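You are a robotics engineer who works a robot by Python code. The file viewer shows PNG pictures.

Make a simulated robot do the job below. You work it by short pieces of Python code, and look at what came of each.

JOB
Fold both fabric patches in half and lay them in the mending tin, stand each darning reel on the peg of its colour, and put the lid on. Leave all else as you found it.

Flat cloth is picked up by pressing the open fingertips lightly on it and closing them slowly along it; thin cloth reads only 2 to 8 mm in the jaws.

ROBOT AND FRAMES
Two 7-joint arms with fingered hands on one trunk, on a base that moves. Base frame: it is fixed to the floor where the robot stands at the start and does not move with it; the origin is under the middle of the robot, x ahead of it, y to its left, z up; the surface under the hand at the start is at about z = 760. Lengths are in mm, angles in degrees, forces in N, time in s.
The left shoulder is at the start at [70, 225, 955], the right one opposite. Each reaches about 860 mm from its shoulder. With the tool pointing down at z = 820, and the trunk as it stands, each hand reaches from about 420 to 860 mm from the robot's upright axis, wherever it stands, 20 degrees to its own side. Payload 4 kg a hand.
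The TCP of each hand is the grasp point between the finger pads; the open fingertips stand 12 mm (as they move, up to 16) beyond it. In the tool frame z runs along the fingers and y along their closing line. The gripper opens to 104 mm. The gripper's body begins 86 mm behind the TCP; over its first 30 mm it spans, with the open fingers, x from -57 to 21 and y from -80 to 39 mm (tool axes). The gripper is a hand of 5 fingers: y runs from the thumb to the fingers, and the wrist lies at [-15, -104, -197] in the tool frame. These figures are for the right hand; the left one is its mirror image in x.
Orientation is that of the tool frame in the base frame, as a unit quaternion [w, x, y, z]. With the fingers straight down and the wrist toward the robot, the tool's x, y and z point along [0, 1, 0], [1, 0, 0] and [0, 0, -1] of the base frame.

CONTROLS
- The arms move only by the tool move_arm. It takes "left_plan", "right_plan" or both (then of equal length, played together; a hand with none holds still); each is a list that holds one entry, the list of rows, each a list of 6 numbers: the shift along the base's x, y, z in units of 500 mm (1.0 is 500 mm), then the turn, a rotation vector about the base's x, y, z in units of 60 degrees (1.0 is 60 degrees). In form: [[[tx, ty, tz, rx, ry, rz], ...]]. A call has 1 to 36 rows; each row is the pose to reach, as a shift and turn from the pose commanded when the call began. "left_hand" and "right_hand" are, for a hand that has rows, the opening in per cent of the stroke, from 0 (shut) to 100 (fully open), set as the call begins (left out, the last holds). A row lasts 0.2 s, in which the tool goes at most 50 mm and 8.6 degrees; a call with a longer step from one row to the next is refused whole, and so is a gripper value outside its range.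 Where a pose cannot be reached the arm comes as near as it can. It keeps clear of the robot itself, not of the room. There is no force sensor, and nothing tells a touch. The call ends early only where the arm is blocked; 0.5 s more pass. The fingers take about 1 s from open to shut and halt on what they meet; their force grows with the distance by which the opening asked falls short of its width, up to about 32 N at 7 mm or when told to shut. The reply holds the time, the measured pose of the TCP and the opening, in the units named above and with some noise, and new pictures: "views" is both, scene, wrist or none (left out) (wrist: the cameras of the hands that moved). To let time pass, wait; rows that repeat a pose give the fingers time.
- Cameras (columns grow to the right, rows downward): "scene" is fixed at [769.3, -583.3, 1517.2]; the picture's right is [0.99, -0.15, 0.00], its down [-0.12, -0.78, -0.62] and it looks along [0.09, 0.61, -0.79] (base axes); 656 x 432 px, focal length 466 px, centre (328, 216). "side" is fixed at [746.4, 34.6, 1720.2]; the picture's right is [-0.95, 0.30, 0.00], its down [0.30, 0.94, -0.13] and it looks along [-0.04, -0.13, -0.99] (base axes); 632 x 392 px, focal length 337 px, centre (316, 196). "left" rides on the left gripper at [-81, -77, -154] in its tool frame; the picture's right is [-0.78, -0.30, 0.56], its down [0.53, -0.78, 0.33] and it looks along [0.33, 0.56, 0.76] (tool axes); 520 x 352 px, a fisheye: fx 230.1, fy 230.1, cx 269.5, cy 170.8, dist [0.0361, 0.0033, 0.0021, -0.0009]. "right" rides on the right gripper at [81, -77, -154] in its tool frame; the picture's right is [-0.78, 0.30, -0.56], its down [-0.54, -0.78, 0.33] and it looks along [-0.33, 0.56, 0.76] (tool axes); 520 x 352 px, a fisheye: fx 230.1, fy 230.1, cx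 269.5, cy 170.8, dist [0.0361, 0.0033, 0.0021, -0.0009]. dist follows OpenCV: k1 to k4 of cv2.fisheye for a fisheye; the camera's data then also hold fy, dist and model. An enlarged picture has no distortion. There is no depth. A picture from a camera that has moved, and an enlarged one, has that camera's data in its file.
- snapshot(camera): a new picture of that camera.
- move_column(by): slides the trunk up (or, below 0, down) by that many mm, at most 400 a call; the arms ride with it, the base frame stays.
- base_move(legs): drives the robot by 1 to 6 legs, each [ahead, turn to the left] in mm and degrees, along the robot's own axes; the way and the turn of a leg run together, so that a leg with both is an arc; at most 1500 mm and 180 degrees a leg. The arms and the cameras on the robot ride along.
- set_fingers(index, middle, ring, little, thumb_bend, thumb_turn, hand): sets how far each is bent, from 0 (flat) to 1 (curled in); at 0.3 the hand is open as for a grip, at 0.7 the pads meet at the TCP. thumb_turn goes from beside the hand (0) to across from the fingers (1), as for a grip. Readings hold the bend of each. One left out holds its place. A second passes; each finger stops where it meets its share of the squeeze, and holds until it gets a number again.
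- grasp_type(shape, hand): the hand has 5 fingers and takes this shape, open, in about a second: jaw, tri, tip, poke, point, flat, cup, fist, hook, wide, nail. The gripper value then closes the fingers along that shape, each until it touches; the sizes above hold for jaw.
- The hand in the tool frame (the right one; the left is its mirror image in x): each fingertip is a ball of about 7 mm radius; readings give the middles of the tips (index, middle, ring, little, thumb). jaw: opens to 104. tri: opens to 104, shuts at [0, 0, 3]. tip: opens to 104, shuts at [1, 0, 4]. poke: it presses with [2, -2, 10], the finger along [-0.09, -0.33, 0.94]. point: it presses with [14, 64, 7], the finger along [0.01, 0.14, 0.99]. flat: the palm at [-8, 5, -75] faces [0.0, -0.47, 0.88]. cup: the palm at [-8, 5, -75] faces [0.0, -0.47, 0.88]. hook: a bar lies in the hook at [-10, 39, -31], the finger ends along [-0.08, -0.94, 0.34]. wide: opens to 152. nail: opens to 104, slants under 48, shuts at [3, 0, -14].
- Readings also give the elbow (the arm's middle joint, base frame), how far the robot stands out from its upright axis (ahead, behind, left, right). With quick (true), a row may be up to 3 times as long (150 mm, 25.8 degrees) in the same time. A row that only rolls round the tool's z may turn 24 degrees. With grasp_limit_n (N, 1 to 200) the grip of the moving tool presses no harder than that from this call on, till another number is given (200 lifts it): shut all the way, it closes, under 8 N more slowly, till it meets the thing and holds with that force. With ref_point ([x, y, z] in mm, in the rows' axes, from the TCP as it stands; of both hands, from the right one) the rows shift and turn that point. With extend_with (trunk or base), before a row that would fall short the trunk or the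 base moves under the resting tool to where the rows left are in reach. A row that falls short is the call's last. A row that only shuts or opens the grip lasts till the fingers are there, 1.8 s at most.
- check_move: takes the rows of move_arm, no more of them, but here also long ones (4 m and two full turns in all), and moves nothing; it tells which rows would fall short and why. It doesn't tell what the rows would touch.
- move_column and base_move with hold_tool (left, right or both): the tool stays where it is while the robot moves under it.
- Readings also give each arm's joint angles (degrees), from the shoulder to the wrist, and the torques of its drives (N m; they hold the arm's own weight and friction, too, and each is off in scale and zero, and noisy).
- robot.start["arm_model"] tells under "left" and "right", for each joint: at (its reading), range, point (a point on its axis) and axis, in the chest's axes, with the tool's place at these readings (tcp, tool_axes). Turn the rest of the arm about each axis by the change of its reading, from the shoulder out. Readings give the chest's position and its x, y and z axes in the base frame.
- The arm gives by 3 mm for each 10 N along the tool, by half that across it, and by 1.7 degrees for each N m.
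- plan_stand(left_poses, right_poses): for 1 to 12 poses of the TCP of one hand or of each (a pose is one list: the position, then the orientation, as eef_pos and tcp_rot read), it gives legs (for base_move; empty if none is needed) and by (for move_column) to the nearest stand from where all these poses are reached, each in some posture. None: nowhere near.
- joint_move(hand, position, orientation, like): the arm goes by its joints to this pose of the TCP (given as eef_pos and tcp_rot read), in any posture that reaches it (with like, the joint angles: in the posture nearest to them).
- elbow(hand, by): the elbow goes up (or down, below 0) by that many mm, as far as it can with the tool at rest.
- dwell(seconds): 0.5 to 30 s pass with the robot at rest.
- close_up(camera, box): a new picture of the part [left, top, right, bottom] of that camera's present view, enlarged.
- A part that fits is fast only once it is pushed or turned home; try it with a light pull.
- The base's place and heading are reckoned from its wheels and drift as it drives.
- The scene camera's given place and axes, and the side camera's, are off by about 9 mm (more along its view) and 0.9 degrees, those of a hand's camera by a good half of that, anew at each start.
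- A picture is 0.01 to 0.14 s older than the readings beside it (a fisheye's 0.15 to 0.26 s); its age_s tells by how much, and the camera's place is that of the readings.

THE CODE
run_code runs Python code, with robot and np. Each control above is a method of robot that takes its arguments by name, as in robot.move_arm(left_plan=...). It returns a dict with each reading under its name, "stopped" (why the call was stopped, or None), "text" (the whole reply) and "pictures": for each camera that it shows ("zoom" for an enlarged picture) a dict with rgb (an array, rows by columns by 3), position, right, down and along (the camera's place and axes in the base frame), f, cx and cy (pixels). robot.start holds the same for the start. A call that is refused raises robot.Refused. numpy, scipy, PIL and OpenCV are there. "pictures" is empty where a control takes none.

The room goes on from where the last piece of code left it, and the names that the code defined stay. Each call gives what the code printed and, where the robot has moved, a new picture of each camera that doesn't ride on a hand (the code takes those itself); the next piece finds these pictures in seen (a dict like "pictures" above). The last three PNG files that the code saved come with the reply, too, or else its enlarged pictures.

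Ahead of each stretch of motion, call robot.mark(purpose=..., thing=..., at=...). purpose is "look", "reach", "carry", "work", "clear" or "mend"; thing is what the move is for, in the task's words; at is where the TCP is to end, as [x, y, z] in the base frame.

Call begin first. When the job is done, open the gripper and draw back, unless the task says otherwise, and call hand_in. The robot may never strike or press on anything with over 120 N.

Request:
begin()

```text
The code runs in /workdir/runs/start0.
clock: 0.0
left_eef_pos: [591.7, 157.1, 949.3]
left_tcp_rot: [0.0, 0.707, 0.707, 0.0]
left_finger_gap: 103.8
left_shape: jaw
left_bend: [0.3, 0.3, 0.3, 0.3, 0.3, 0.97]
left_fingertips: [[-5.5, 57.4, 2.9], [11.0, 58.8, 4.5], [27.8, 60.4, -0.4], [43.1, 56.5, -18.1], [-0.4, -59.2, 2.1]]
left_joint angles: [79.6, 23.5, -36.9, 95.3, 45.1, -115.2, 40.2]
left_joint torques: [16.95, 0.82, 6.21, 2.46, -0.53, 0.48, -0.03]
left_elbow: [375.4, 347.0, 913.6]
right_eef_pos: [557.3, -299.0, 991.9]
right_tcp_rot: [-0.001, 0.707, 0.707, 0.0]
right_finger_gap: 103.7
right_shape: jaw
right_bend: [0.3, 0.3, 0.3, 0.3, 0.3, 0.97]
right_fingertips: [[5.5, 58.0, 3.9], [-11.6, 59.4, 4.3], [-27.9, 58.7, -0.4], [-42.9, 56.3, -19.0], [-0.4, -59.1, 2.4]]
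right_joint angles: [92.4, 50.9, -48.4, 96.4, -110.1, 104.8, -145.0]
right_joint torques: [9.89, -0.31, 3.62, -0.94, -0.22, -0.75, -0.08]
right_elbow: [290.5, -472.4, 975.9]
trunk travel left (down, up): [-450.0, 490.0]
robot x, y, heading: [-5.1, -0.6, 0.0]
stands out: [667.0, 270.0, 424.0, 551.0]
chest position: [1.4, 0.3, 955.9]
chest axes: [[1.0, -0.0002, -0.0013], [0.0002, 1.0, -0.0003], [0.0013, 0.0003, 1.0]]
at 0 s; pictures: scene, side
```

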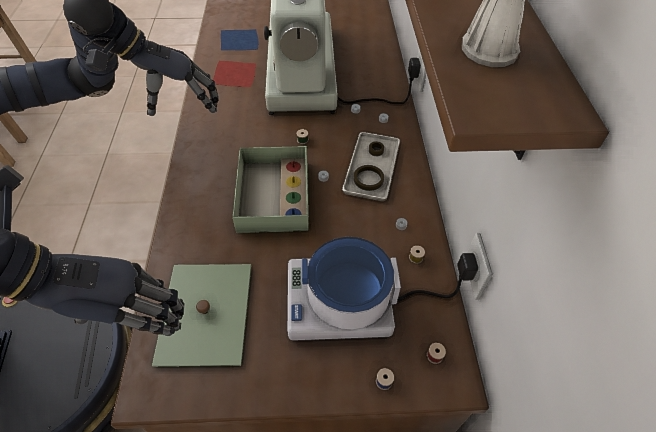

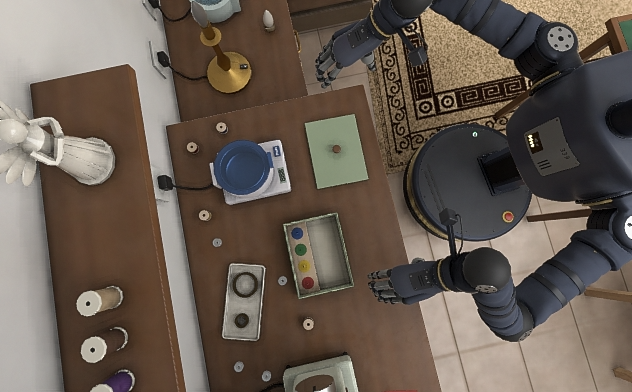

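```python
import numpy as np, cv2
from PIL import Image
print(robot.start.keys())
for k,v in robot.start['pictures'].items():
    print(k,{a:b for a,b in v.items() if a!='rgb'})
def cu(cam,box,name):
    r=robot.close_up(camera=cam,box=box)
    p=r['pictures']['zoom']
    Image.fromarray(p['rgb']).save(name+'.png')
    print(name,p['rgb'].shape,{a:b for a,b in p.items() if a!='rgb'})
    return p
z1=cu('scene',[200,110,360,250],'z1')
z2=cu('scene',[180,10,300,100],'z2')
z3=cu('scene',[340,200,480,410],'z3')
```

```text
dict_keys(['stopped', 'text', 'clock', 'left_eef_pos', 'left_tcp_rot', 'left_finger_gap', 'left_shape', 'left_bend', 'left_fingertips', 'left_joint angles', 'left_joint torques', 'left_elbow', 'right_eef_pos', 'right_tcp_rot', 'right_finger_gap', 'right_shape', 'right_bend', 'right_fingertips', 'right_joint angles', 'right_joint torques', 'right_elbow', 'trunk travel left (down, up)', 'robot x, y, heading', 'stands out', 'chest position', 'chest axes', 'pictures', 'arm_model'])
scene {'position': array([ 769.3, -583.3, 1517.2]), 'right': array([ 0.9887, -0.1497,  0.    ]), 'down': array([-0.1177, -0.7773, -0.618 ]), 'along': array([ 0.0925,  0.611 , -0.7862]), 'f': 465.6, 'cx': 328.0, 'cy': 216.0, 'age_s': 0.086}
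right {'position': array([ 480.3, -218.1, 1147.4]), 'right': array([ 0.2975, -0.7754,  0.557 ]), 'down': array([-0.7769, -0.5358, -0.3309]), 'along': array([ 0.5549, -0.3343, -0.7618]), 'f': 230.1, 'cx': 269.5, 'cy': 170.8, 'fy': 230.1, 'dist': array([ 0.0361,  0.0033,  0.0021, -0.0009]), 'model': 'fisheye', 'age_s': 0.251}
left {'position': array([ 513.9,   75.6, 1104.2]), 'right': array([-0.2968, -0.7762, -0.5564]), 'down': array([-0.7775,  0.5346, -0.331 ]), 'along': array([ 0.5544,  0.3343, -0.7622]), 'f': 230.1, 'cx': 269.5, 'cy': 170.8, 'fy': 230.1, 'dist': array([ 0.0361,  0.0033,  0.0021, -0.0009]), 'model': 'fisheye', 'age_s': 0.183}
side {'position': array([ 746.4,   34.6, 1720.2]), 'right': array([-0.9529,  0.3034,  0.    ]), 'down': array([ 0.3007,  0.9444, -0.1333]), 'along': array([-0.0404, -0.127 , -0.9911]), 'f': 337.0, 'cx': 316.0, 'cy': 196.0, 'age_s': 0.084}
z1 (432, 656, 3) {'position': array([ 769.3, -583.3, 1517.2]), 'right': array([ 0.9887, -0.1497,  0.    ]), 'down': array([-0.1177, -0.7773, -0.618 ]), 'along': array([ 0.0925,  0.611 , -0.7862]), 'f': 1436.6, 'cx': 476.1, 'cy': 327.1, 'age_s': 0.086}
z2 (432, 656, 3) {'position': array([ 769.3, -583.3, 1517.2]), 'right': array([ 0.9887, -0.1497,  0.    ]), 'down': array([-0.1177, -0.7773, -0.618 ]), 'along': array([ 0.0925,  0.611 , -0.7862]), 'f': 2234.7, 'cx': 750.4, 'cy': 988.8, 'age_s': 0.086}
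z3 (432, 656, 3) {'position': array([ 769.3, -583.3, 1517.2]), 'right': array([ 0.9887, -0.1497,  0.    ]), 'down': array([-0.1177, -0.7773, -0.618 ]), 'along': array([ 0.0925,  0.611 , -0.7862]), 'f': 957.7, 'cx': 159.3, 'cy': 32.9, 'age_s': 0.086}
at 0 s; pictures: z1.png, z2.png, z3.png
```

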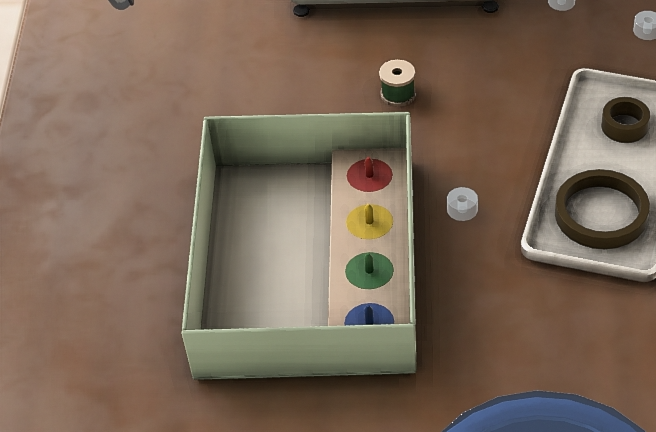

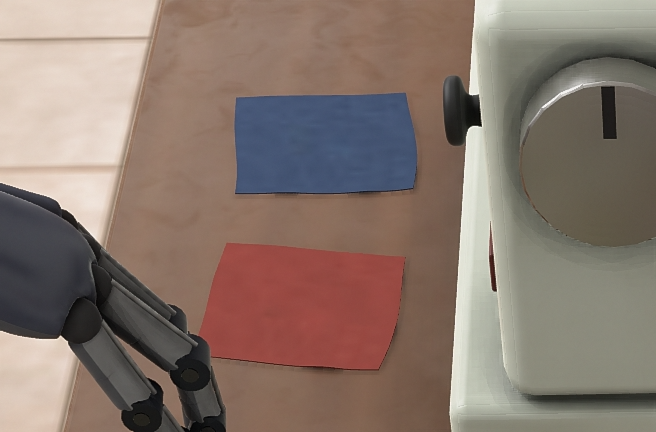

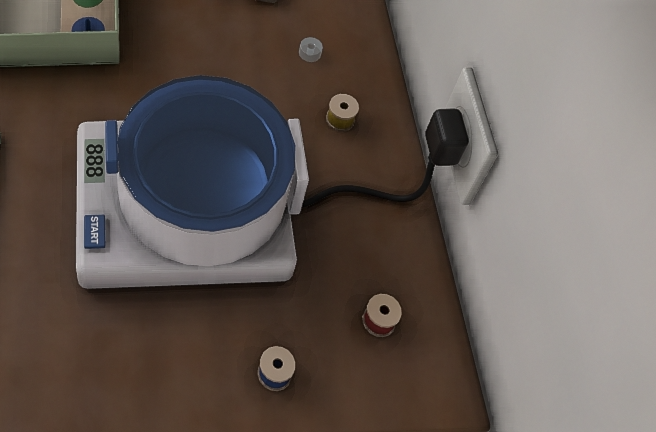

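```python
for c in ['left','right']:
    p=robot.snapshot(camera=c)['pictures'][c]
    Image.fromarray(p['rgb']).resize((1040,704),Image.LANCZOS).save(c+'.png')
s1=cu('side',[260,200,380,310],'s1')
print(robot.start['arm_model'])
```

```text
s1 (392, 632, 3) {'position': array([ 746.4,   34.6, 1720.2]), 'right': array([-0.9529,  0.3034,  0.    ]), 'down': array([ 0.3007,  0.9444, -0.1333]), 'along': array([-0.0404, -0.127 , -0.9911]), 'f': 1200.9, 'cx': 301.7, 'cy': -14.3, 'age_s': 0.084}
{'left': {'at': [79.62, 23.54, -36.87, 95.28, 45.12, -115.21, 40.24], 'range': [[-66.0, 170.0], [-23.0, 147.0], [-147.0, 147.0], [2.0, 144.0], [-164.0, 164.0], [-115.0, 115.0], [-172.0, 172.0]], 'point': [[68.8, 154.7, 0.0], [68.8, 224.7, 0.0], [158.1, 264.3, -16.2], [374.0, 345.5, -39.2], [421.9, 294.5, 33.9], [483.9, 171.2, 193.3], [517.1, 171.2, 149.4]], 'axis': [[0.0, -1.0, -0.0003], [0.1789, -0.0003, 0.9839], [-0.902, -0.3994, 0.1639], [0.207, -0.7333, -0.6476], [-0.2943, 0.5847, -0.756], [-0.5151, -0.7633, -0.3898], [-0.603, -0.0005, 0.7978]], 'slides': [False, False, False, False, False, False, False], 'tcp': [588.6, 156.3, -3.8], 'tool_axes': [[-0.0003, 1.0, 0.0003], [1.0, 0.0003, 0.0014], [0.0014, 0.0003, -1.0]]}, 'right': {'at': [92.41, 50.9, -48.4, 96.38, -110.06, 104.79, -145.0], 'range': [[-66.0, 170.0], [-23.0, 147.0], [-147.0, 147.0], [2.0, 144.0], [-164.0, 164.0], [-115.0, 115.0], [-172.0, 172.0]], 'point': [[68.8, -155.3, -0.1], [68.8, -225.3, -0.1], [131.1, -302.1, 2.6], [287.7, -471.9, 22.6], [348.8, -431.3, 92.3], [449.5, -314.3, 235.9], [482.7, -314.3, 192.0]], 'axis': [[0.0, -1.0, -0.0003], [0.0433, 0.0003, -0.9991], [0.6301, -0.776, 0.0271], [-0.5472, -0.419, 0.7246], [0.4775, 0.5548, 0.6813], [-0.4581, 0.8189, -0.3458], [0.603, 0.0005, -0.7977]], 'slides': [False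, False, False, False, False, False, False], 'tcp': [554.2, -299.2, 38.8], 'tool_axes': [[-0.0007, 1.0, 0.0001], [1.0, 0.0007, 0.0015], [0.0015, 0.0001, -1.0]]}}
at 0 s; pictures: left.png, right.png, s1.png
```

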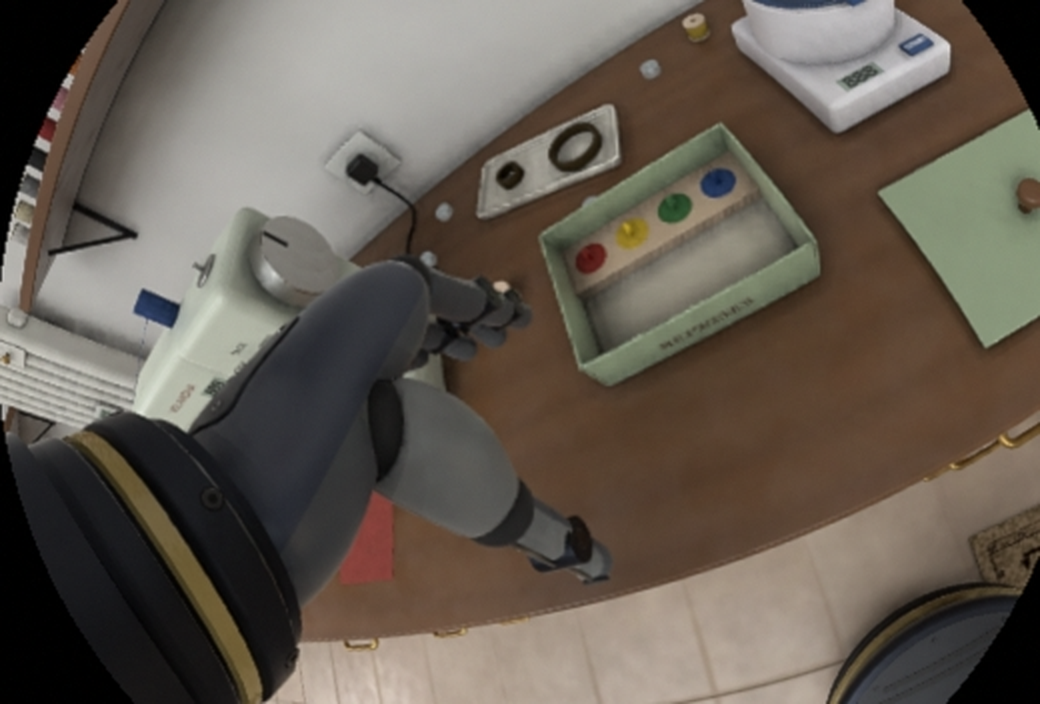

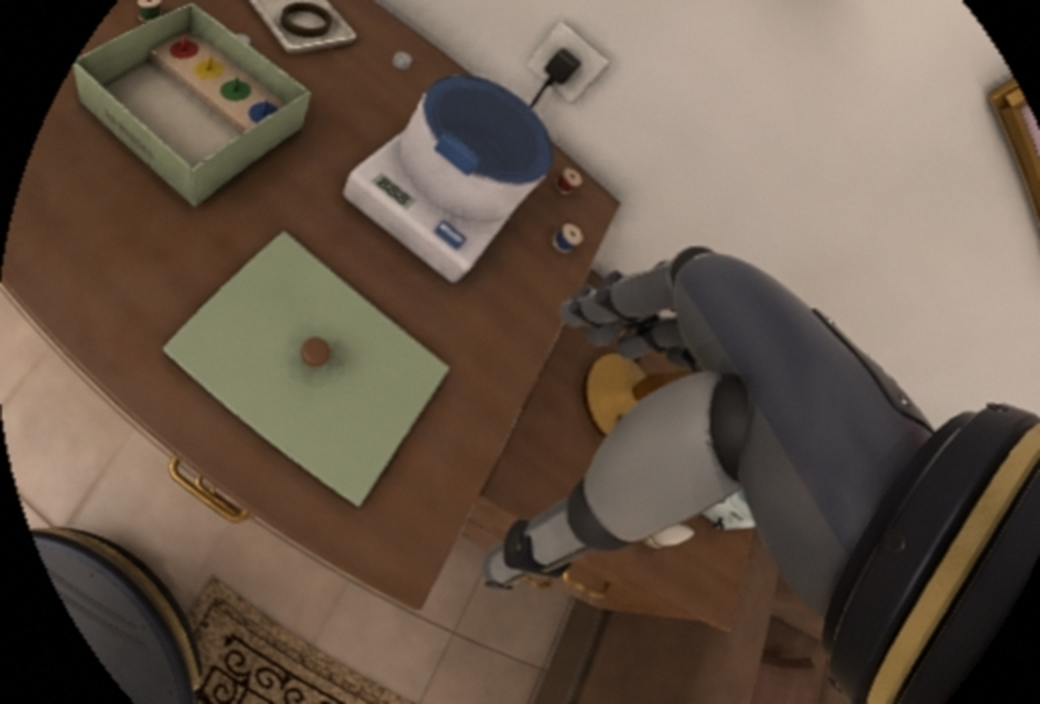

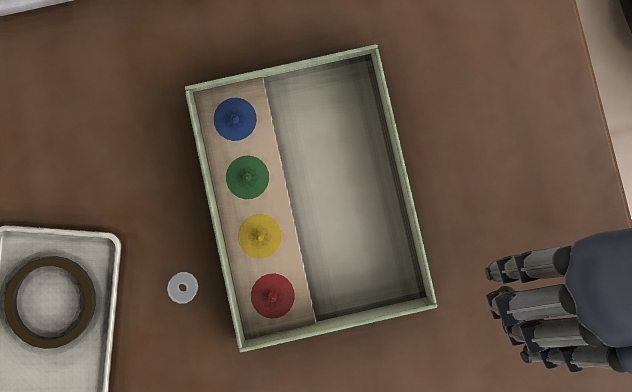

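```python
def ray(p,u,v):
    if p.get('model')=='fisheye':
        K=np.array([[p['f'],0,p['cx']],[0,p['fy'],p['cy']],[0,0,1.]])
        xy=cv2.fisheye.undistortPoints(np.array([[[u,v]]],float),K,np.array(p['dist']))[0,0]
    else:
        xy=np.array([(u-p['cx'])/p['f'],(v-p['cy'])/p.get('fy',p['f'])])
    d=xy[0]*p['right']+xy[1]*p['down']+p['along']
    return np.array(p['position'],float),d/np.linalg.norm(d)
def atz(p,u,v,z):
    o,d=ray(p,u,v); return o+d*(z-o[2])/d[2]
def proj(p,X):
    q=np.array(X,float)-p['position']
    c=np.array([q@p['right'],q@p['down'],q@p['along']])
    if p.get('model')=='fisheye':
        r=np.hypot(c[0],c[1]); th=np.arctan2(r,c[2]); k=p['dist']
        td=th*(1+k[0]*th**2+k[1]*th**4+k[2]*th**6+k[3]*th**8)
        return np.array([p['cx']+p['f']*td*c[0]/r,p['cy']+p['fy']*td*c[1]/r])
    return np.array([p['cx']+p['f']*c[0]/c[2],p['cy']+p.get('fy',p['f'])*c[1]/c[2]])
def tri(obs):
    A=np.zeros((3,3));b=np.zeros(3);rs=[ray(*o) for o in obs]
    for o,d in rs:
        M=np.eye(3)-np.outer(d,d);A+=M;b+=M@o
    X=np.linalg.solve(A,b)
    return X,[round(float(np.linalg.norm(np.cross(X-o,d))),1) for o,d in rs]
def cu(cam,box,name,scale=1.5):
    r=robot.close_up(camera=cam,box=box)
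    p=dict(r['pictures']['zoom'])
    im=Image.fromarray(p['rgb'])
    if scale!=1:
        im=im.resize((round(im.width*scale),round(im.height*scale)),Image.LANCZOS)
        for k in ['f','cx','cy','fy']:
            if k in p: p[k]=p[k]*scale
        p['rgb']=np.array(im)
    im.save(name+'.png')
    return p
np.set_printoptions(precision=1,suppress=True)
l1=cu('left',[255,50,425,200],'l1',2)
r1=cu('right',[25,0,175,110],'r1',2)
r2=cu('right',[70,105,240,260],'r2',2)
for p in (l1,r1,r2): print({a:b for a,b in p.items() if a!='rgb'})
```

```text
{'position': array([ 513.9,   75.6, 1104.2]), 'right': array([-0.3, -0.8, -0.6]), 'down': array([-0.8,  0.5, -0.3]), 'along': array([ 0.6,  0.3, -0.8]), 'f': 1108.8, 'cx': 76.0, 'cy': 812.0, 'age_s': 0.183}
{'position': array([ 480.3, -218.1, 1147.4]), 'right': array([ 0.3, -0.8,  0.6]), 'down': array([-0.8, -0.5, -0.3]), 'along': array([ 0.6, -0.3, -0.8]), 'f': 559.2, 'cx': 1199.0, 'cy': 1199.0, 'age_s': 0.251}
{'position': array([ 480.3, -218.1, 1147.4]), 'right': array([ 0.3, -0.8,  0.6]), 'down': array([-0.8, -0.5, -0.3]), 'along': array([ 0.6, -0.3, -0.8]), 'f': 974.4, 'cx': 1165.2, 'cy': 445.8, 'age_s': 0.251}
at 0 s; pictures: l1.png, r1.png, r2.png
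```

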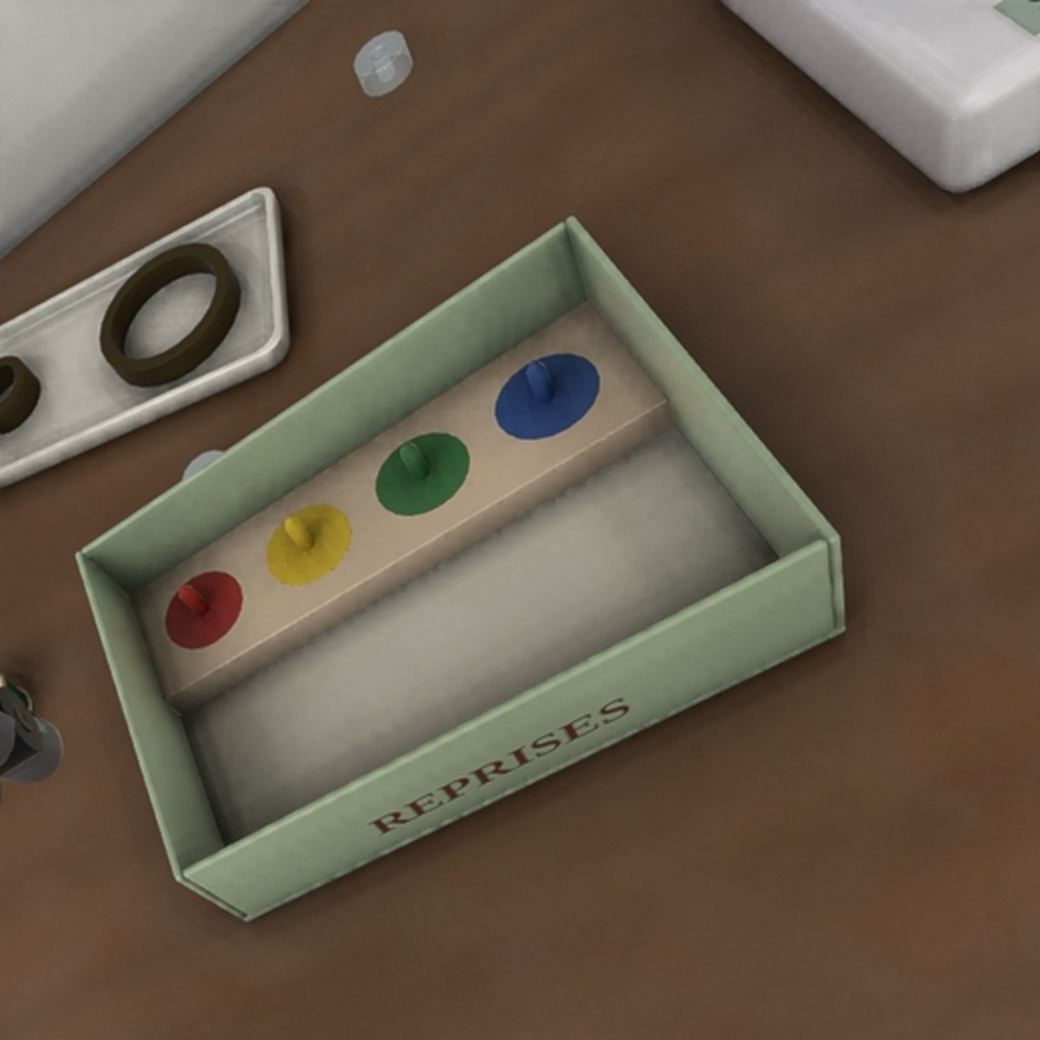

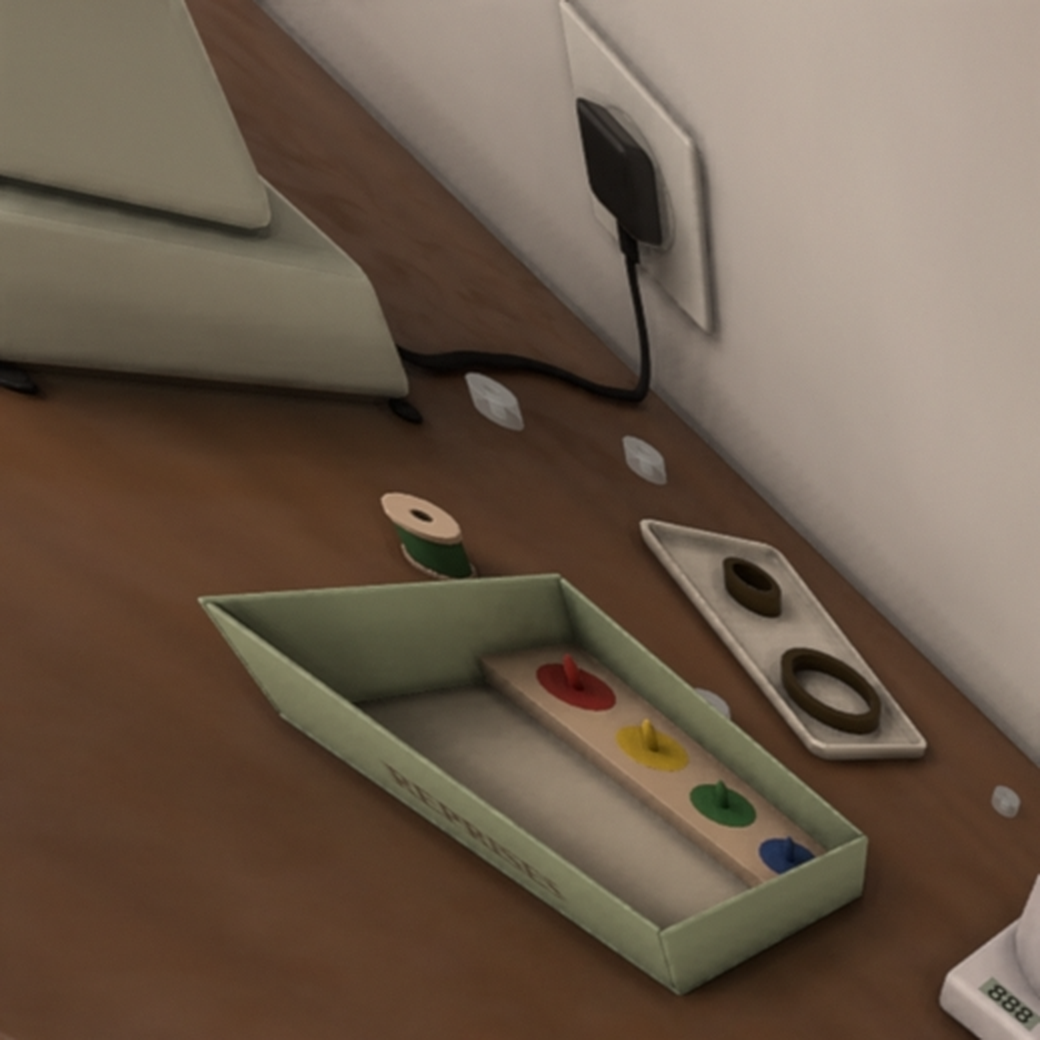

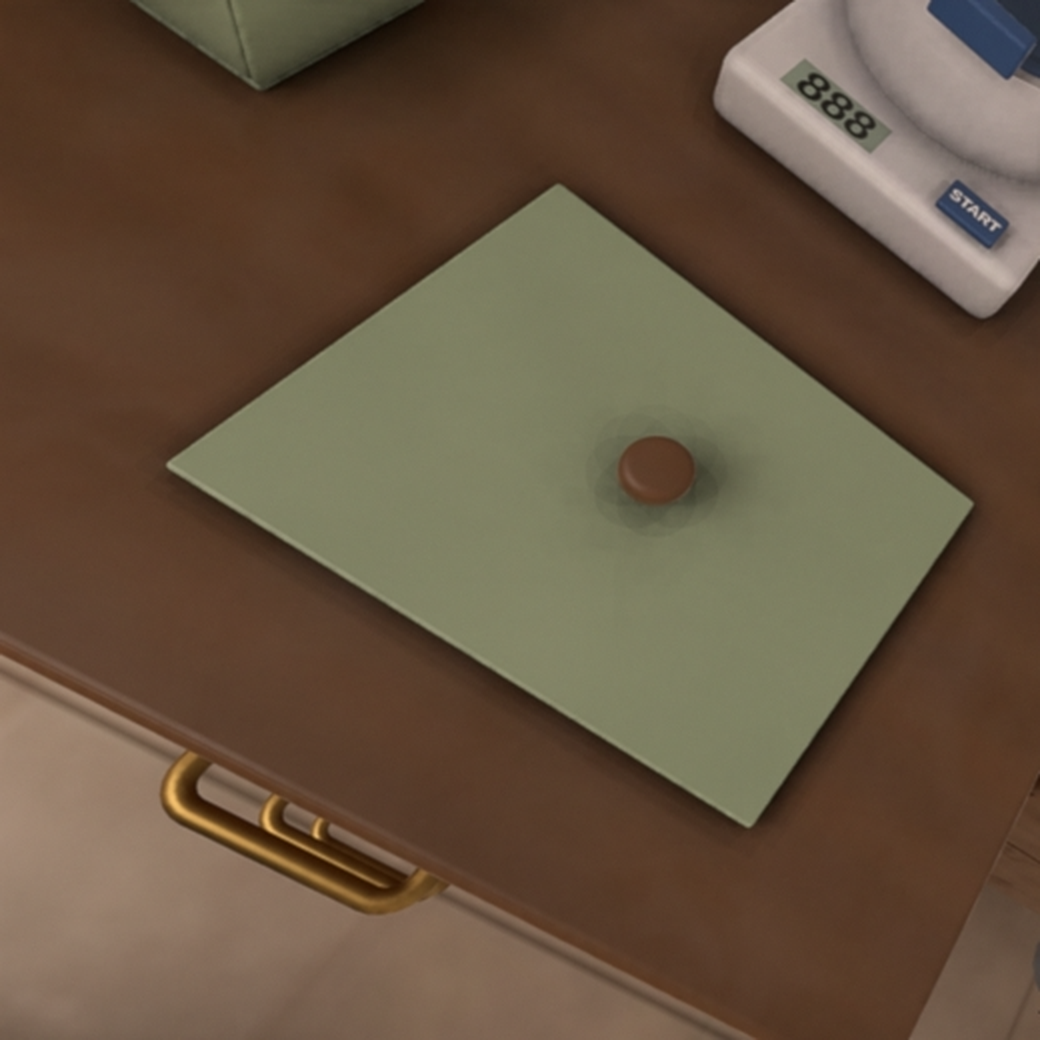

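```python
z4=cu('scene',[140,255,270,375],'z4')
s2=cu('side',[290,105,390,195],'s2')
s3=cu('side',[170,110,290,250],'s3')
```

```text
at 0 s; pictures: z4.png, s2.png, s3.png
```

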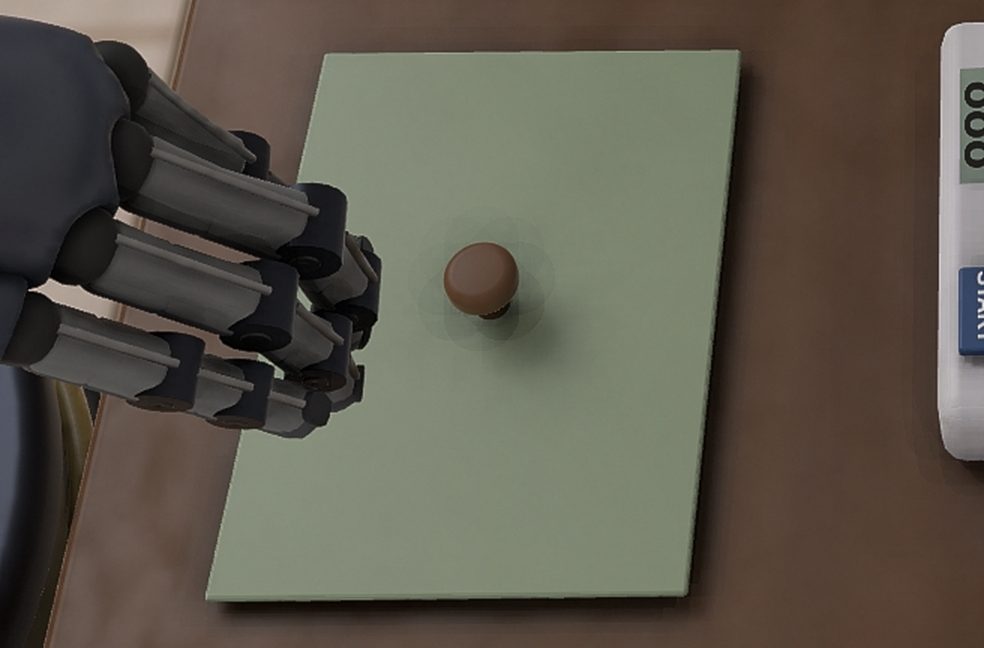

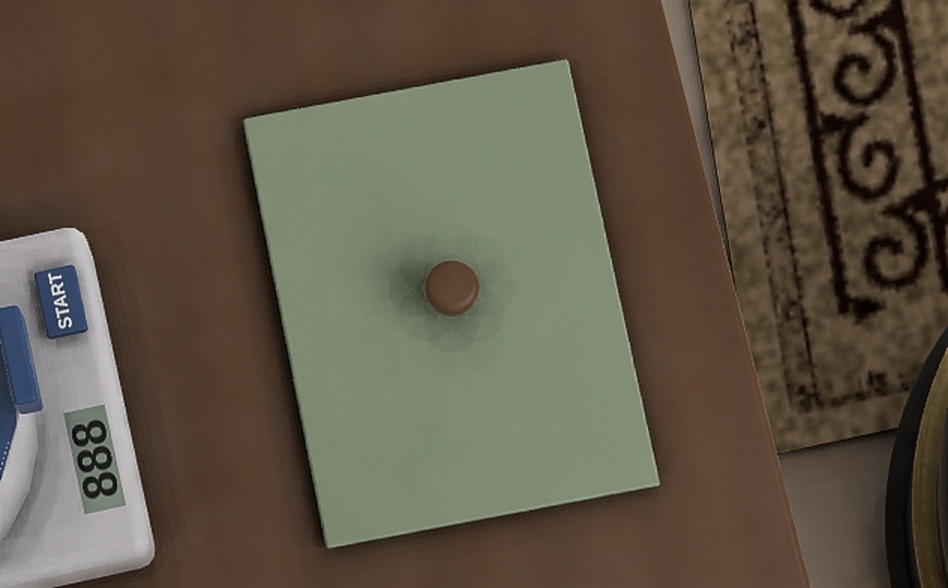

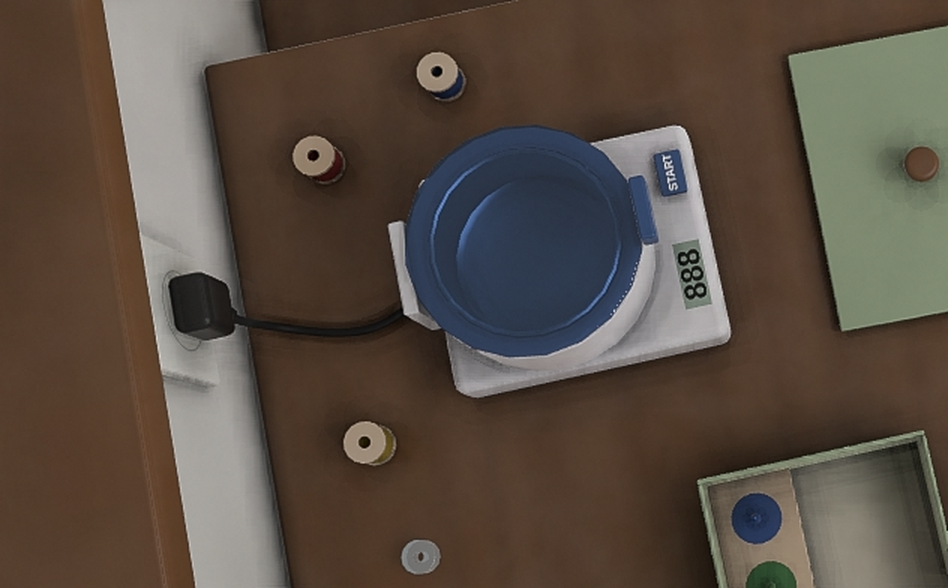

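```python
z5=cu('scene',[360,330,470,400],'z5')
r3=cu('right',[255,70,315,135],'r3',2)
s4=cu('side',[215,290,435,392],'s4')
```

```text
at 0 s; pictures: z5.png, r3.png, s4.png
```

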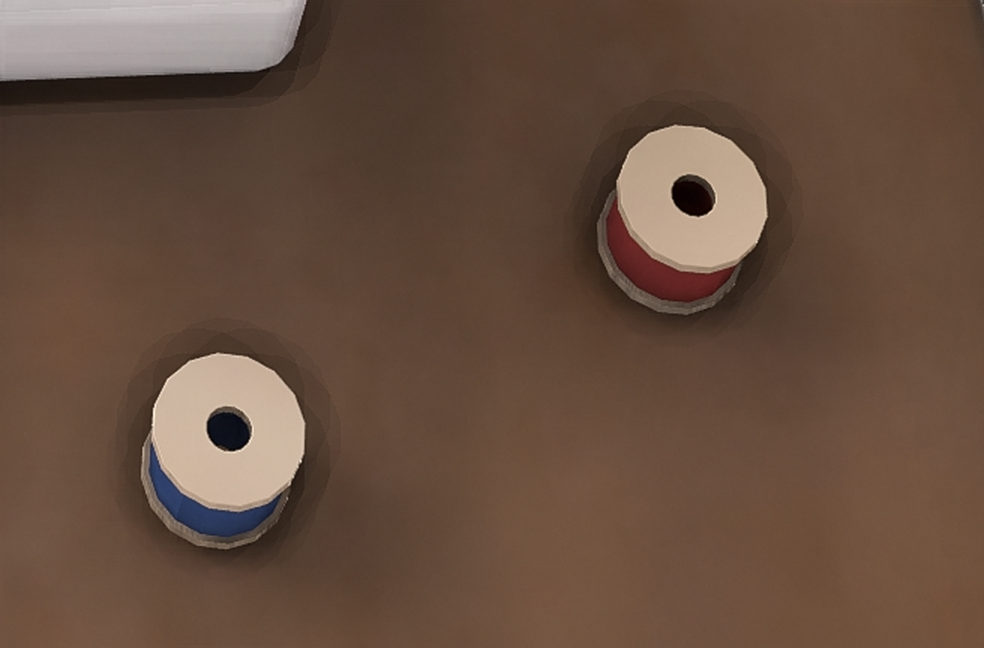

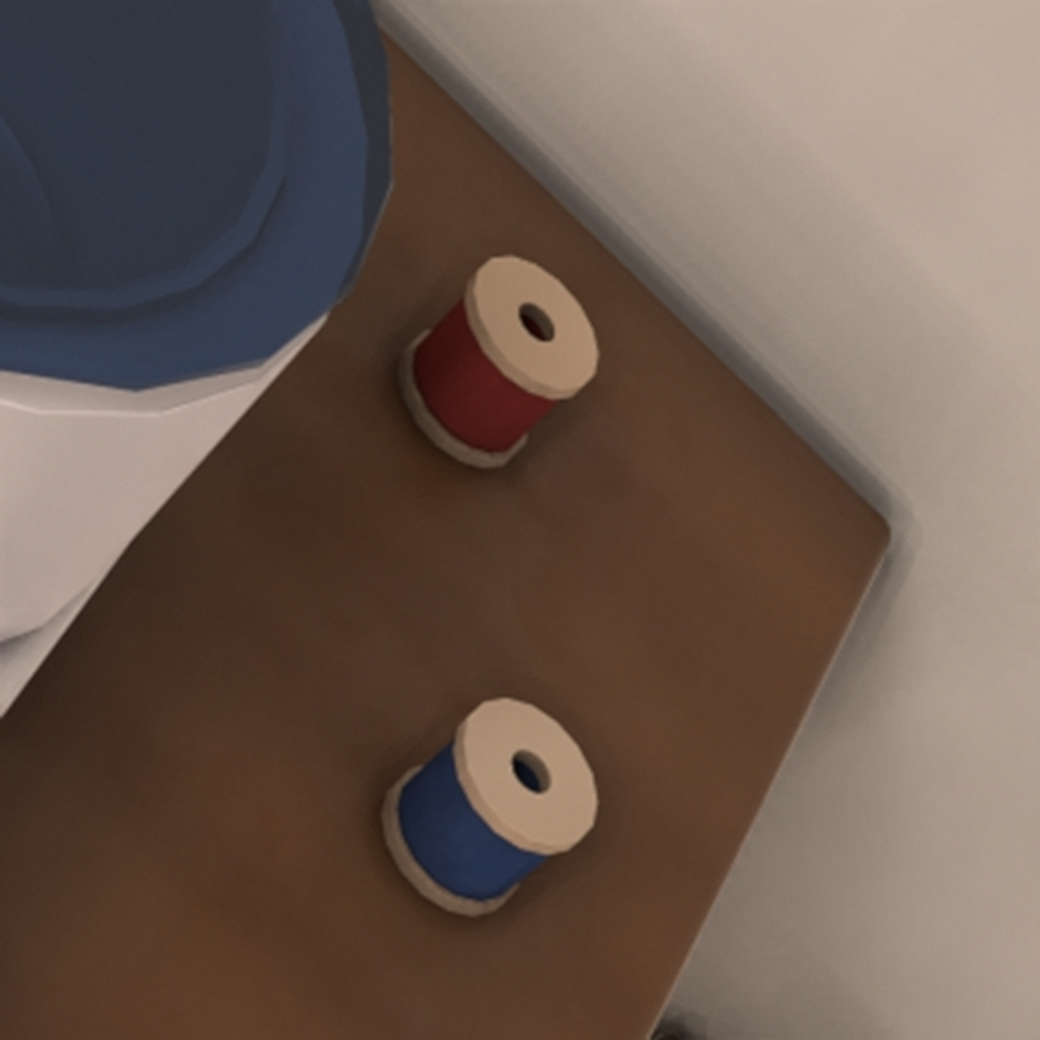

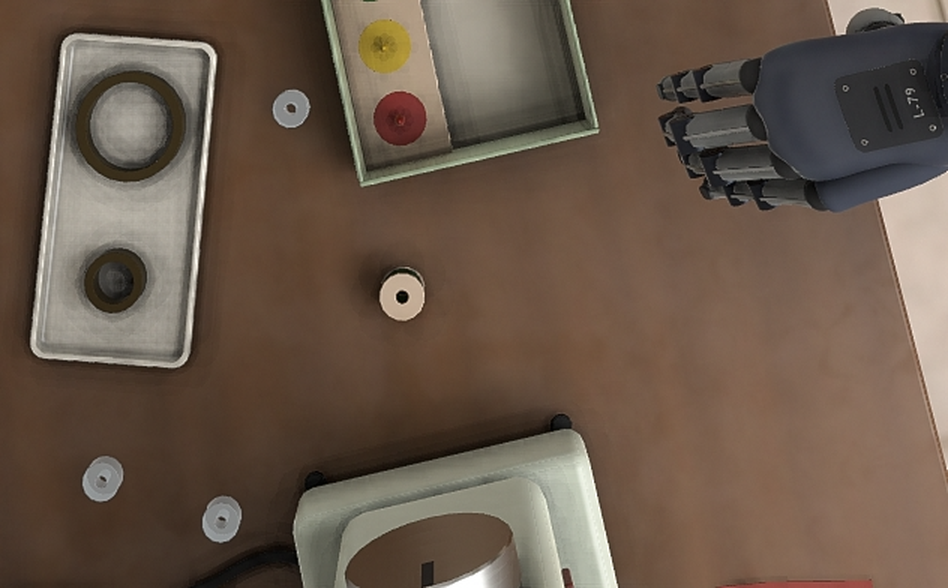

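```python
from scipy.optimize import least_squares
from scipy.spatial.transform import Rotation as Rot
OBS=[]
def add(cam,p,d,sig=None):
    for k,(u,v) in d.items(): OBS.append((cam,{a:b for a,b in p.items() if a!='rgb'},k,u,v,sig))
add('scene',z1,dict(tNL=(204.5,117),tFL=(409.5,112.5),tFR=(415,324),tNR=(182,331),bNR=(193,379),bFR=(416,373),dR=(369.5,175),dY=(369.5,222),dG=(369.5,271),rG=(397,71.5)))
add('side',s1,dict(tFR=(185,87),tNR=(378,45),tNL=(437,306),tFL=(240,351),dB=(235,119),dG=(247.5,177),dY=(260,236),dR=(272.5,296)))
add('left',l1,dict(tFR=(571,216),tFL=(76,553),tNL=(178,878),tNR=(838,536),bNR=(845,630),bNL=(247,921),dR=(204,609),dY=(309,544),dG=(422.5,474),dB=(547.5,396)))
add('right',r1,dict(tNL=(198,598),tFL=(560,574),tFR=(867,836),tNR=(664,935),bNR=(681,995),bFR=(863,893),bNL=(280,717),dR=(576,686),dY=(653,747),dG=(723,805),rG=(421.5,515.5)))
add('scene',z4,dict(lNL=(324,54),lFL=(740,50),lFR=(688,593),lNR=(206,597),knob=(481,276)))
add('side',s2,dict(lFR=(244,119),lNR=(568,60),lNL=(659,485),lFL=(327,547),knob=(452.5,287)))
add('right',r2,dict(lFL=(559,183),lNL=(167,463),lNR=(751,824),lFR=(973,503),knob=(657,469)))
add('scene',z5,dict(rB=(229,428.5),rR=(692.5,195.5)))
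add('right',r3,dict(rR=(536.5,322),rB=(531.5,771.5),tc=(890,530)))
add('side',s3,dict(rB=(436.5,71.5),rR=(313.5,155.5),rY=(364,442),tc=(206,68)))
add('scene',z3,dict(rY=(343.5,105)))
add('side',s4,dict(rG=(402,297)))
CAMS=['scene','side','left','right']
CORR={c:np.zeros(6) for c in CAMS}
def fix(p,cam,c=None):
    c=CORR[cam] if c is None else c
    q=dict(p); R=np.array([p['right'],p['down'],p['along']]).T
    U,_,Vt=np.linalg.svd(R);R=U@Vt
    R2=R@Rot.from_rotvec(np.radians(c[3:])).as_matrix()
    q['position']=np.array(p['position'])+R@c[:3]
    q['right'],q['down'],q['along']=R2.T
    return q
P={}
def BA(extra=None,verbose=True):
    names=sorted({o[2] for o in OBS if sum(1 for q in OBS if q[2]==o[2])>1})
    x0=[CORR[c] for c in CAMS]+[tri([(fix(o[1],o[0]),o[3],o[4]) for o in OBS if o[2]==n])[0] for n in names]
    x0=np.concatenate(x0)
    use=[o for o in OBS if o[2] in names]
    def res(x,raw=False):
        pts={n:x[24+3*i:27+3*i] for i,n in enumerate(names)}
        r=[];cache={}
        for cam,p,k,u,v,sig in use:
            key=(cam,tuple(p['position']),tuple(p['along']))
            if key not in cache: cache[key]=fix(p,cam,x[6*CAMS.index(cam):][:6])
            q=dict(p);q.update({a:cache[key][a] for a in ('position','right','down','along')})
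            e=(proj(q,pts[k])-[u,v])*((pts[k]-q['position'])@q['along'])/p['f']
            r+=list(e/(1 if raw else (sig or 0.6)))
        if raw: return np.array(r).reshape(-1,2)
        for i,c in enumerate(CAMS):
            s=np.array([5,5,8,.52,.52,.52])*(1 if i<2 else .55)
            r+=list(x[6*i:6*i+6]/s)
        if extra: r+=list(extra(pts))
        return np.array(r)
    s=least_squares(res,x0,loss='soft_l1',f_scale=2.5)
    for i,c in enumerate(CAMS): CORR[c]=s.x[6*i:6*i+6]
    for i,n in enumerate(names): P[n]=s.x[24+3*i:27+3*i]
    e=res(s.x,True)
    if verbose:
        for c in CAMS: print(c,np.round(CORR[c],2).tolist())
        for n in names: print(n,P[n])
        print('rms',np.sqrt((e**2).mean()),[(o[0],o[2],np.round(x,1).tolist()) for o,x in zip(use,e) if np.abs(x).max()>1.2])
def ex(p):
    r=[]
    for g in (['tNL','tNR','tFL','tFR'],['lNL','lNR','lFL','lFR'],['dR','dY','dG','dB'],['rR','rB','rY','rG'],['bNR','bNL','bFR']):
        z=np.array([p[k][2] for k in g]); r+=list((z-z.mean())/0.3)
    r.append((p['bNR'][2]-760)/4)
    return r
BA(ex)
```

```text
scene [-1.02, 1.96, -25.9, -0.08, 0.05, -0.75]
side [2.08, 3.68, 3.68, 0.19, 0.16, 0.31]
left [0.49, -1.8, -2.32, 0.17, 0.03, -0.22]
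right [-3.44, -0.25, 4.13, 0.08, -0.82, 0.33]
bFR [812.4 -34.2 762.8]
bNL [683.2 176.7 762.8]
bNR [665.1 -19.6 762.8]
dB [785.   -0.8 779.6]
dG [789.2  44.8 779.6]
dR [798.  135.8 779.7]
dY [793.7  90.1 779.7]
knob [ 606.9 -192.4  789.3]
lFL [ 692.5 -103.7  769.3]
lFR [ 668.2 -299.6  769.2]
lNL [545.8 -85.2 769.3]
lNR [ 521.6 -281.   769.4]
rB [ 901.  -357.4  784.8]
rG [829.4 237.4 784.8]
rR [ 996.4 -326.3  784.8]
rY [1015.2 -127.5  784.9]
tFL [831.1 162.  812.9]
tFR [812.4 -33.1 813.1]
tNL [684.  176.5 813.1]
tNR [665.2 -19.1 813.1]
tc [1058.9 -421.2  758.2]
rms 0.2645249387134138 []
at 0 s; pictures: none, as the robot has not moved
```

```python
z2f=fix(z2,'scene')
for n,pts in dict(blue=[(236,97),(406,93),(414,189),(236,193),(417,160)],red=[(226,243),(405,257),(379,370),(198,355)]).items():
    c=[atz(z2f,u,v,762.5) for u,v in pts]
    print(n,np.array(c),[round(np.linalg.norm(c[i]-c[(i+1)%4]),1) for i in range(4)])
sc=fix(robot.start['pictures']['scene'],'scene'); sd=fix(robot.start['pictures']['side'],'side')
print('table edge',atz(sc,112,428,761),atz(sc,207,0,761),atz(sd,363,86,761),atz(sd,441,390,761))
print('wall',atz(sc,488,409,761),atz(sc,388,0,761))
print('shelf',tri([(sc,452,138),(sd,130,66)]),tri([(sc,608,131),(sd,31,84)]))
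print('sew feet',tri([(fix(z1,'scene'),302,10),(fix(s4,'side'),561,421)]),tri([(fix(z1,'scene'),489,7),(fix(s4,'side'),315,479)]))
print('pot',tri([(fix(z3,'scene'),206,156),(fix(s3,'side'),526,241)]))
z6=cu('scene',[200,0,380,120],'z6')
l2=cu('left',[50,90,230,320],'l2',2)
z7=cu('scene',[205,20,280,95],'z7')
```

```text
blue [[633.4 758.2 762.5]
 [740.9 749.4 762.5]
 [740.8 640.1 762.5]
 [633.4 649.4 762.5]
 [744.1 671.6 762.5]] [np.float64(107.9), np.float64(109.3), np.float64(107.7), np.float64(108.8)]
red [[627.6 597.4 762.5]
 [732.1 569.7 762.5]
 [712.7 463.1 762.5]
 [612.3 489.9 762.5]] [np.float64(108.1), np.float64(108.4), np.float64(103.9), np.float64(108.6)]
table edge [ 466.4 -369.4  761. ] [587.8 952.6 761. ] [ 466.1 -359.3  761. ] [547.9 510.1 761. ]
wall [1056.5 -422.8  761. ] [1183.7  878.9  761. ]
shelf (array([ 928.1, -296.4, 1241.9]), [0.5, 0.5]) (array([1072.3, -311. , 1246.2]), [0.2, 0.2])
sew feet (array([760.7, 341.9, 767.2]), [0.8, 0.8]) (array([914.9, 327.4, 766. ]), [0.3, 0.3])
pot (array([ 866.4, -205. ,  855. ]), [0.0, 0.0])
at 0 s; pictures: z6.png, l2.png, z7.png
```

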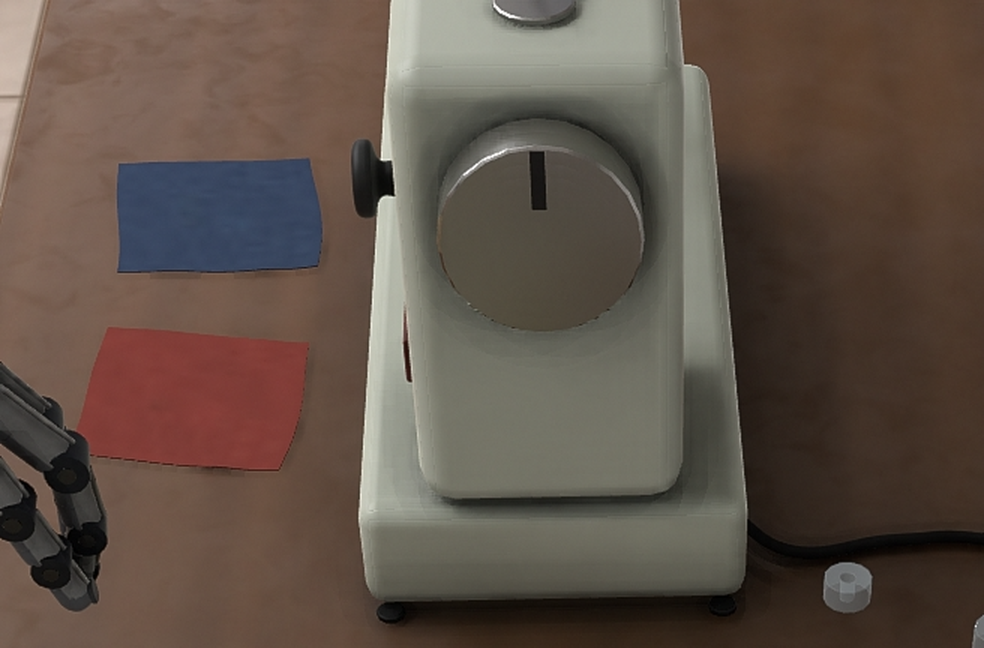

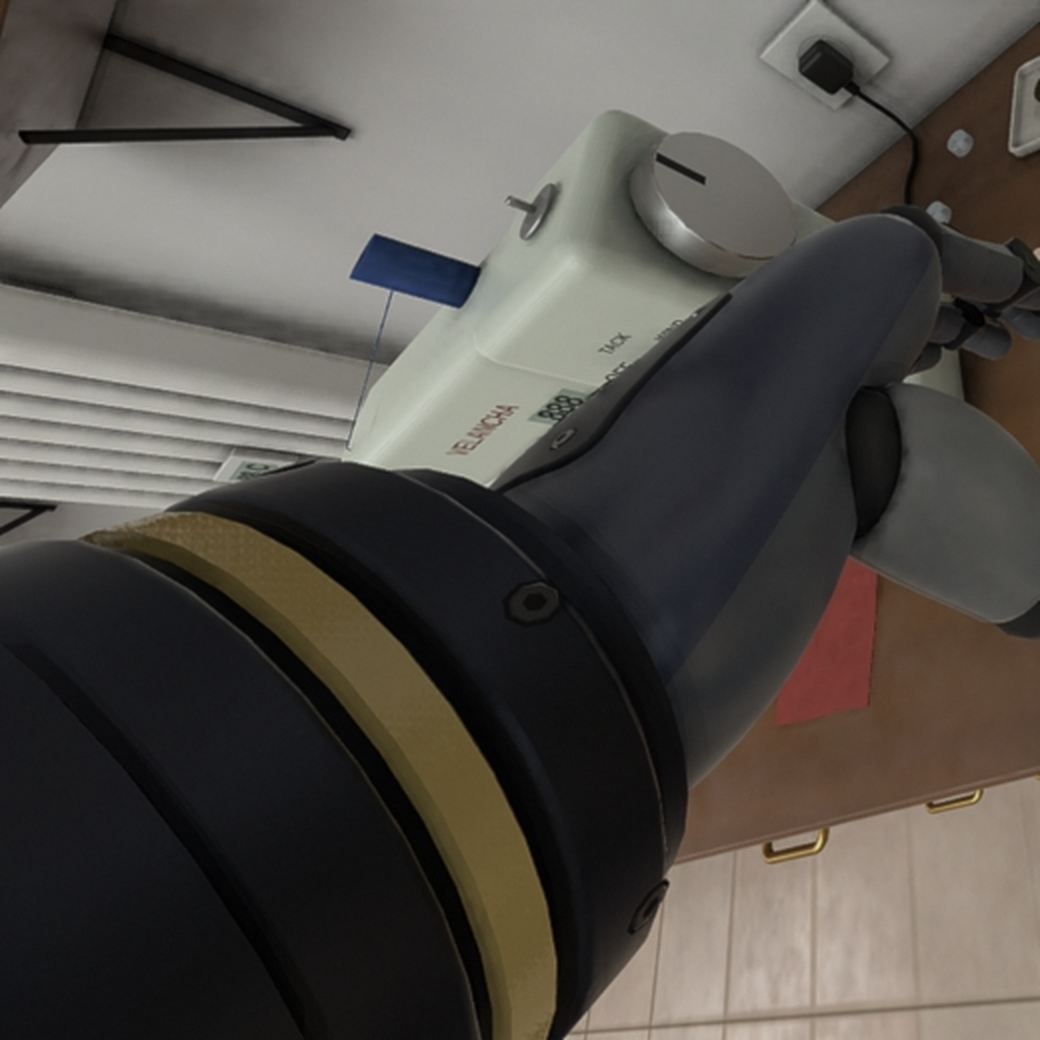

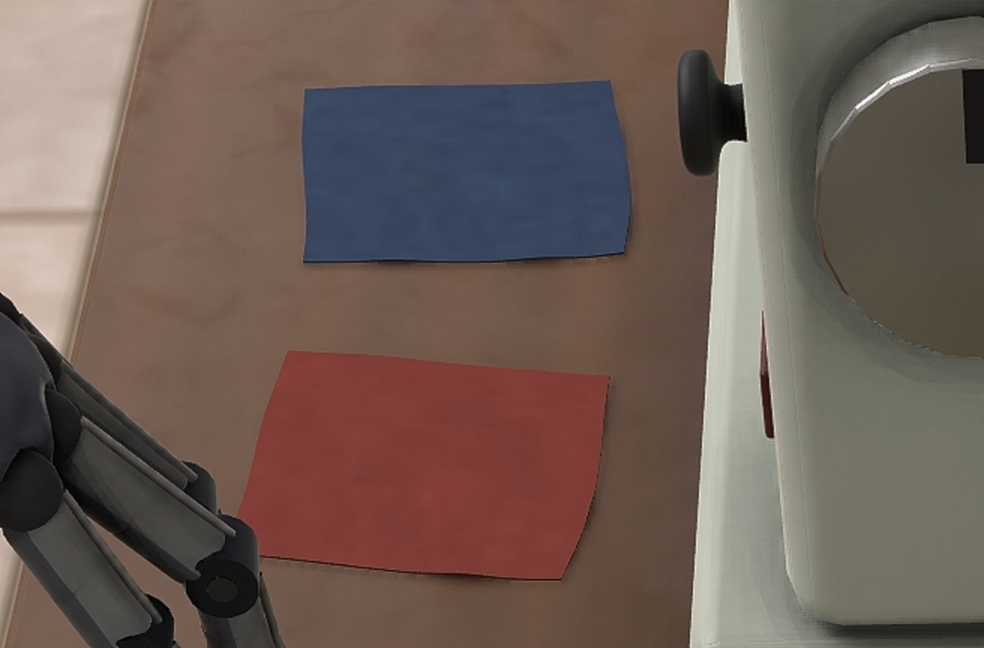

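```python
a1=cu('scene',[265,150,325,225],'a1')
a2=cu('left',[280,80,375,150],'a2',2)
a3=cu('side',[272,215,330,300],'a3',2)
```

```text
at 0 s; pictures: a1.png, a2.png, a3.png
```

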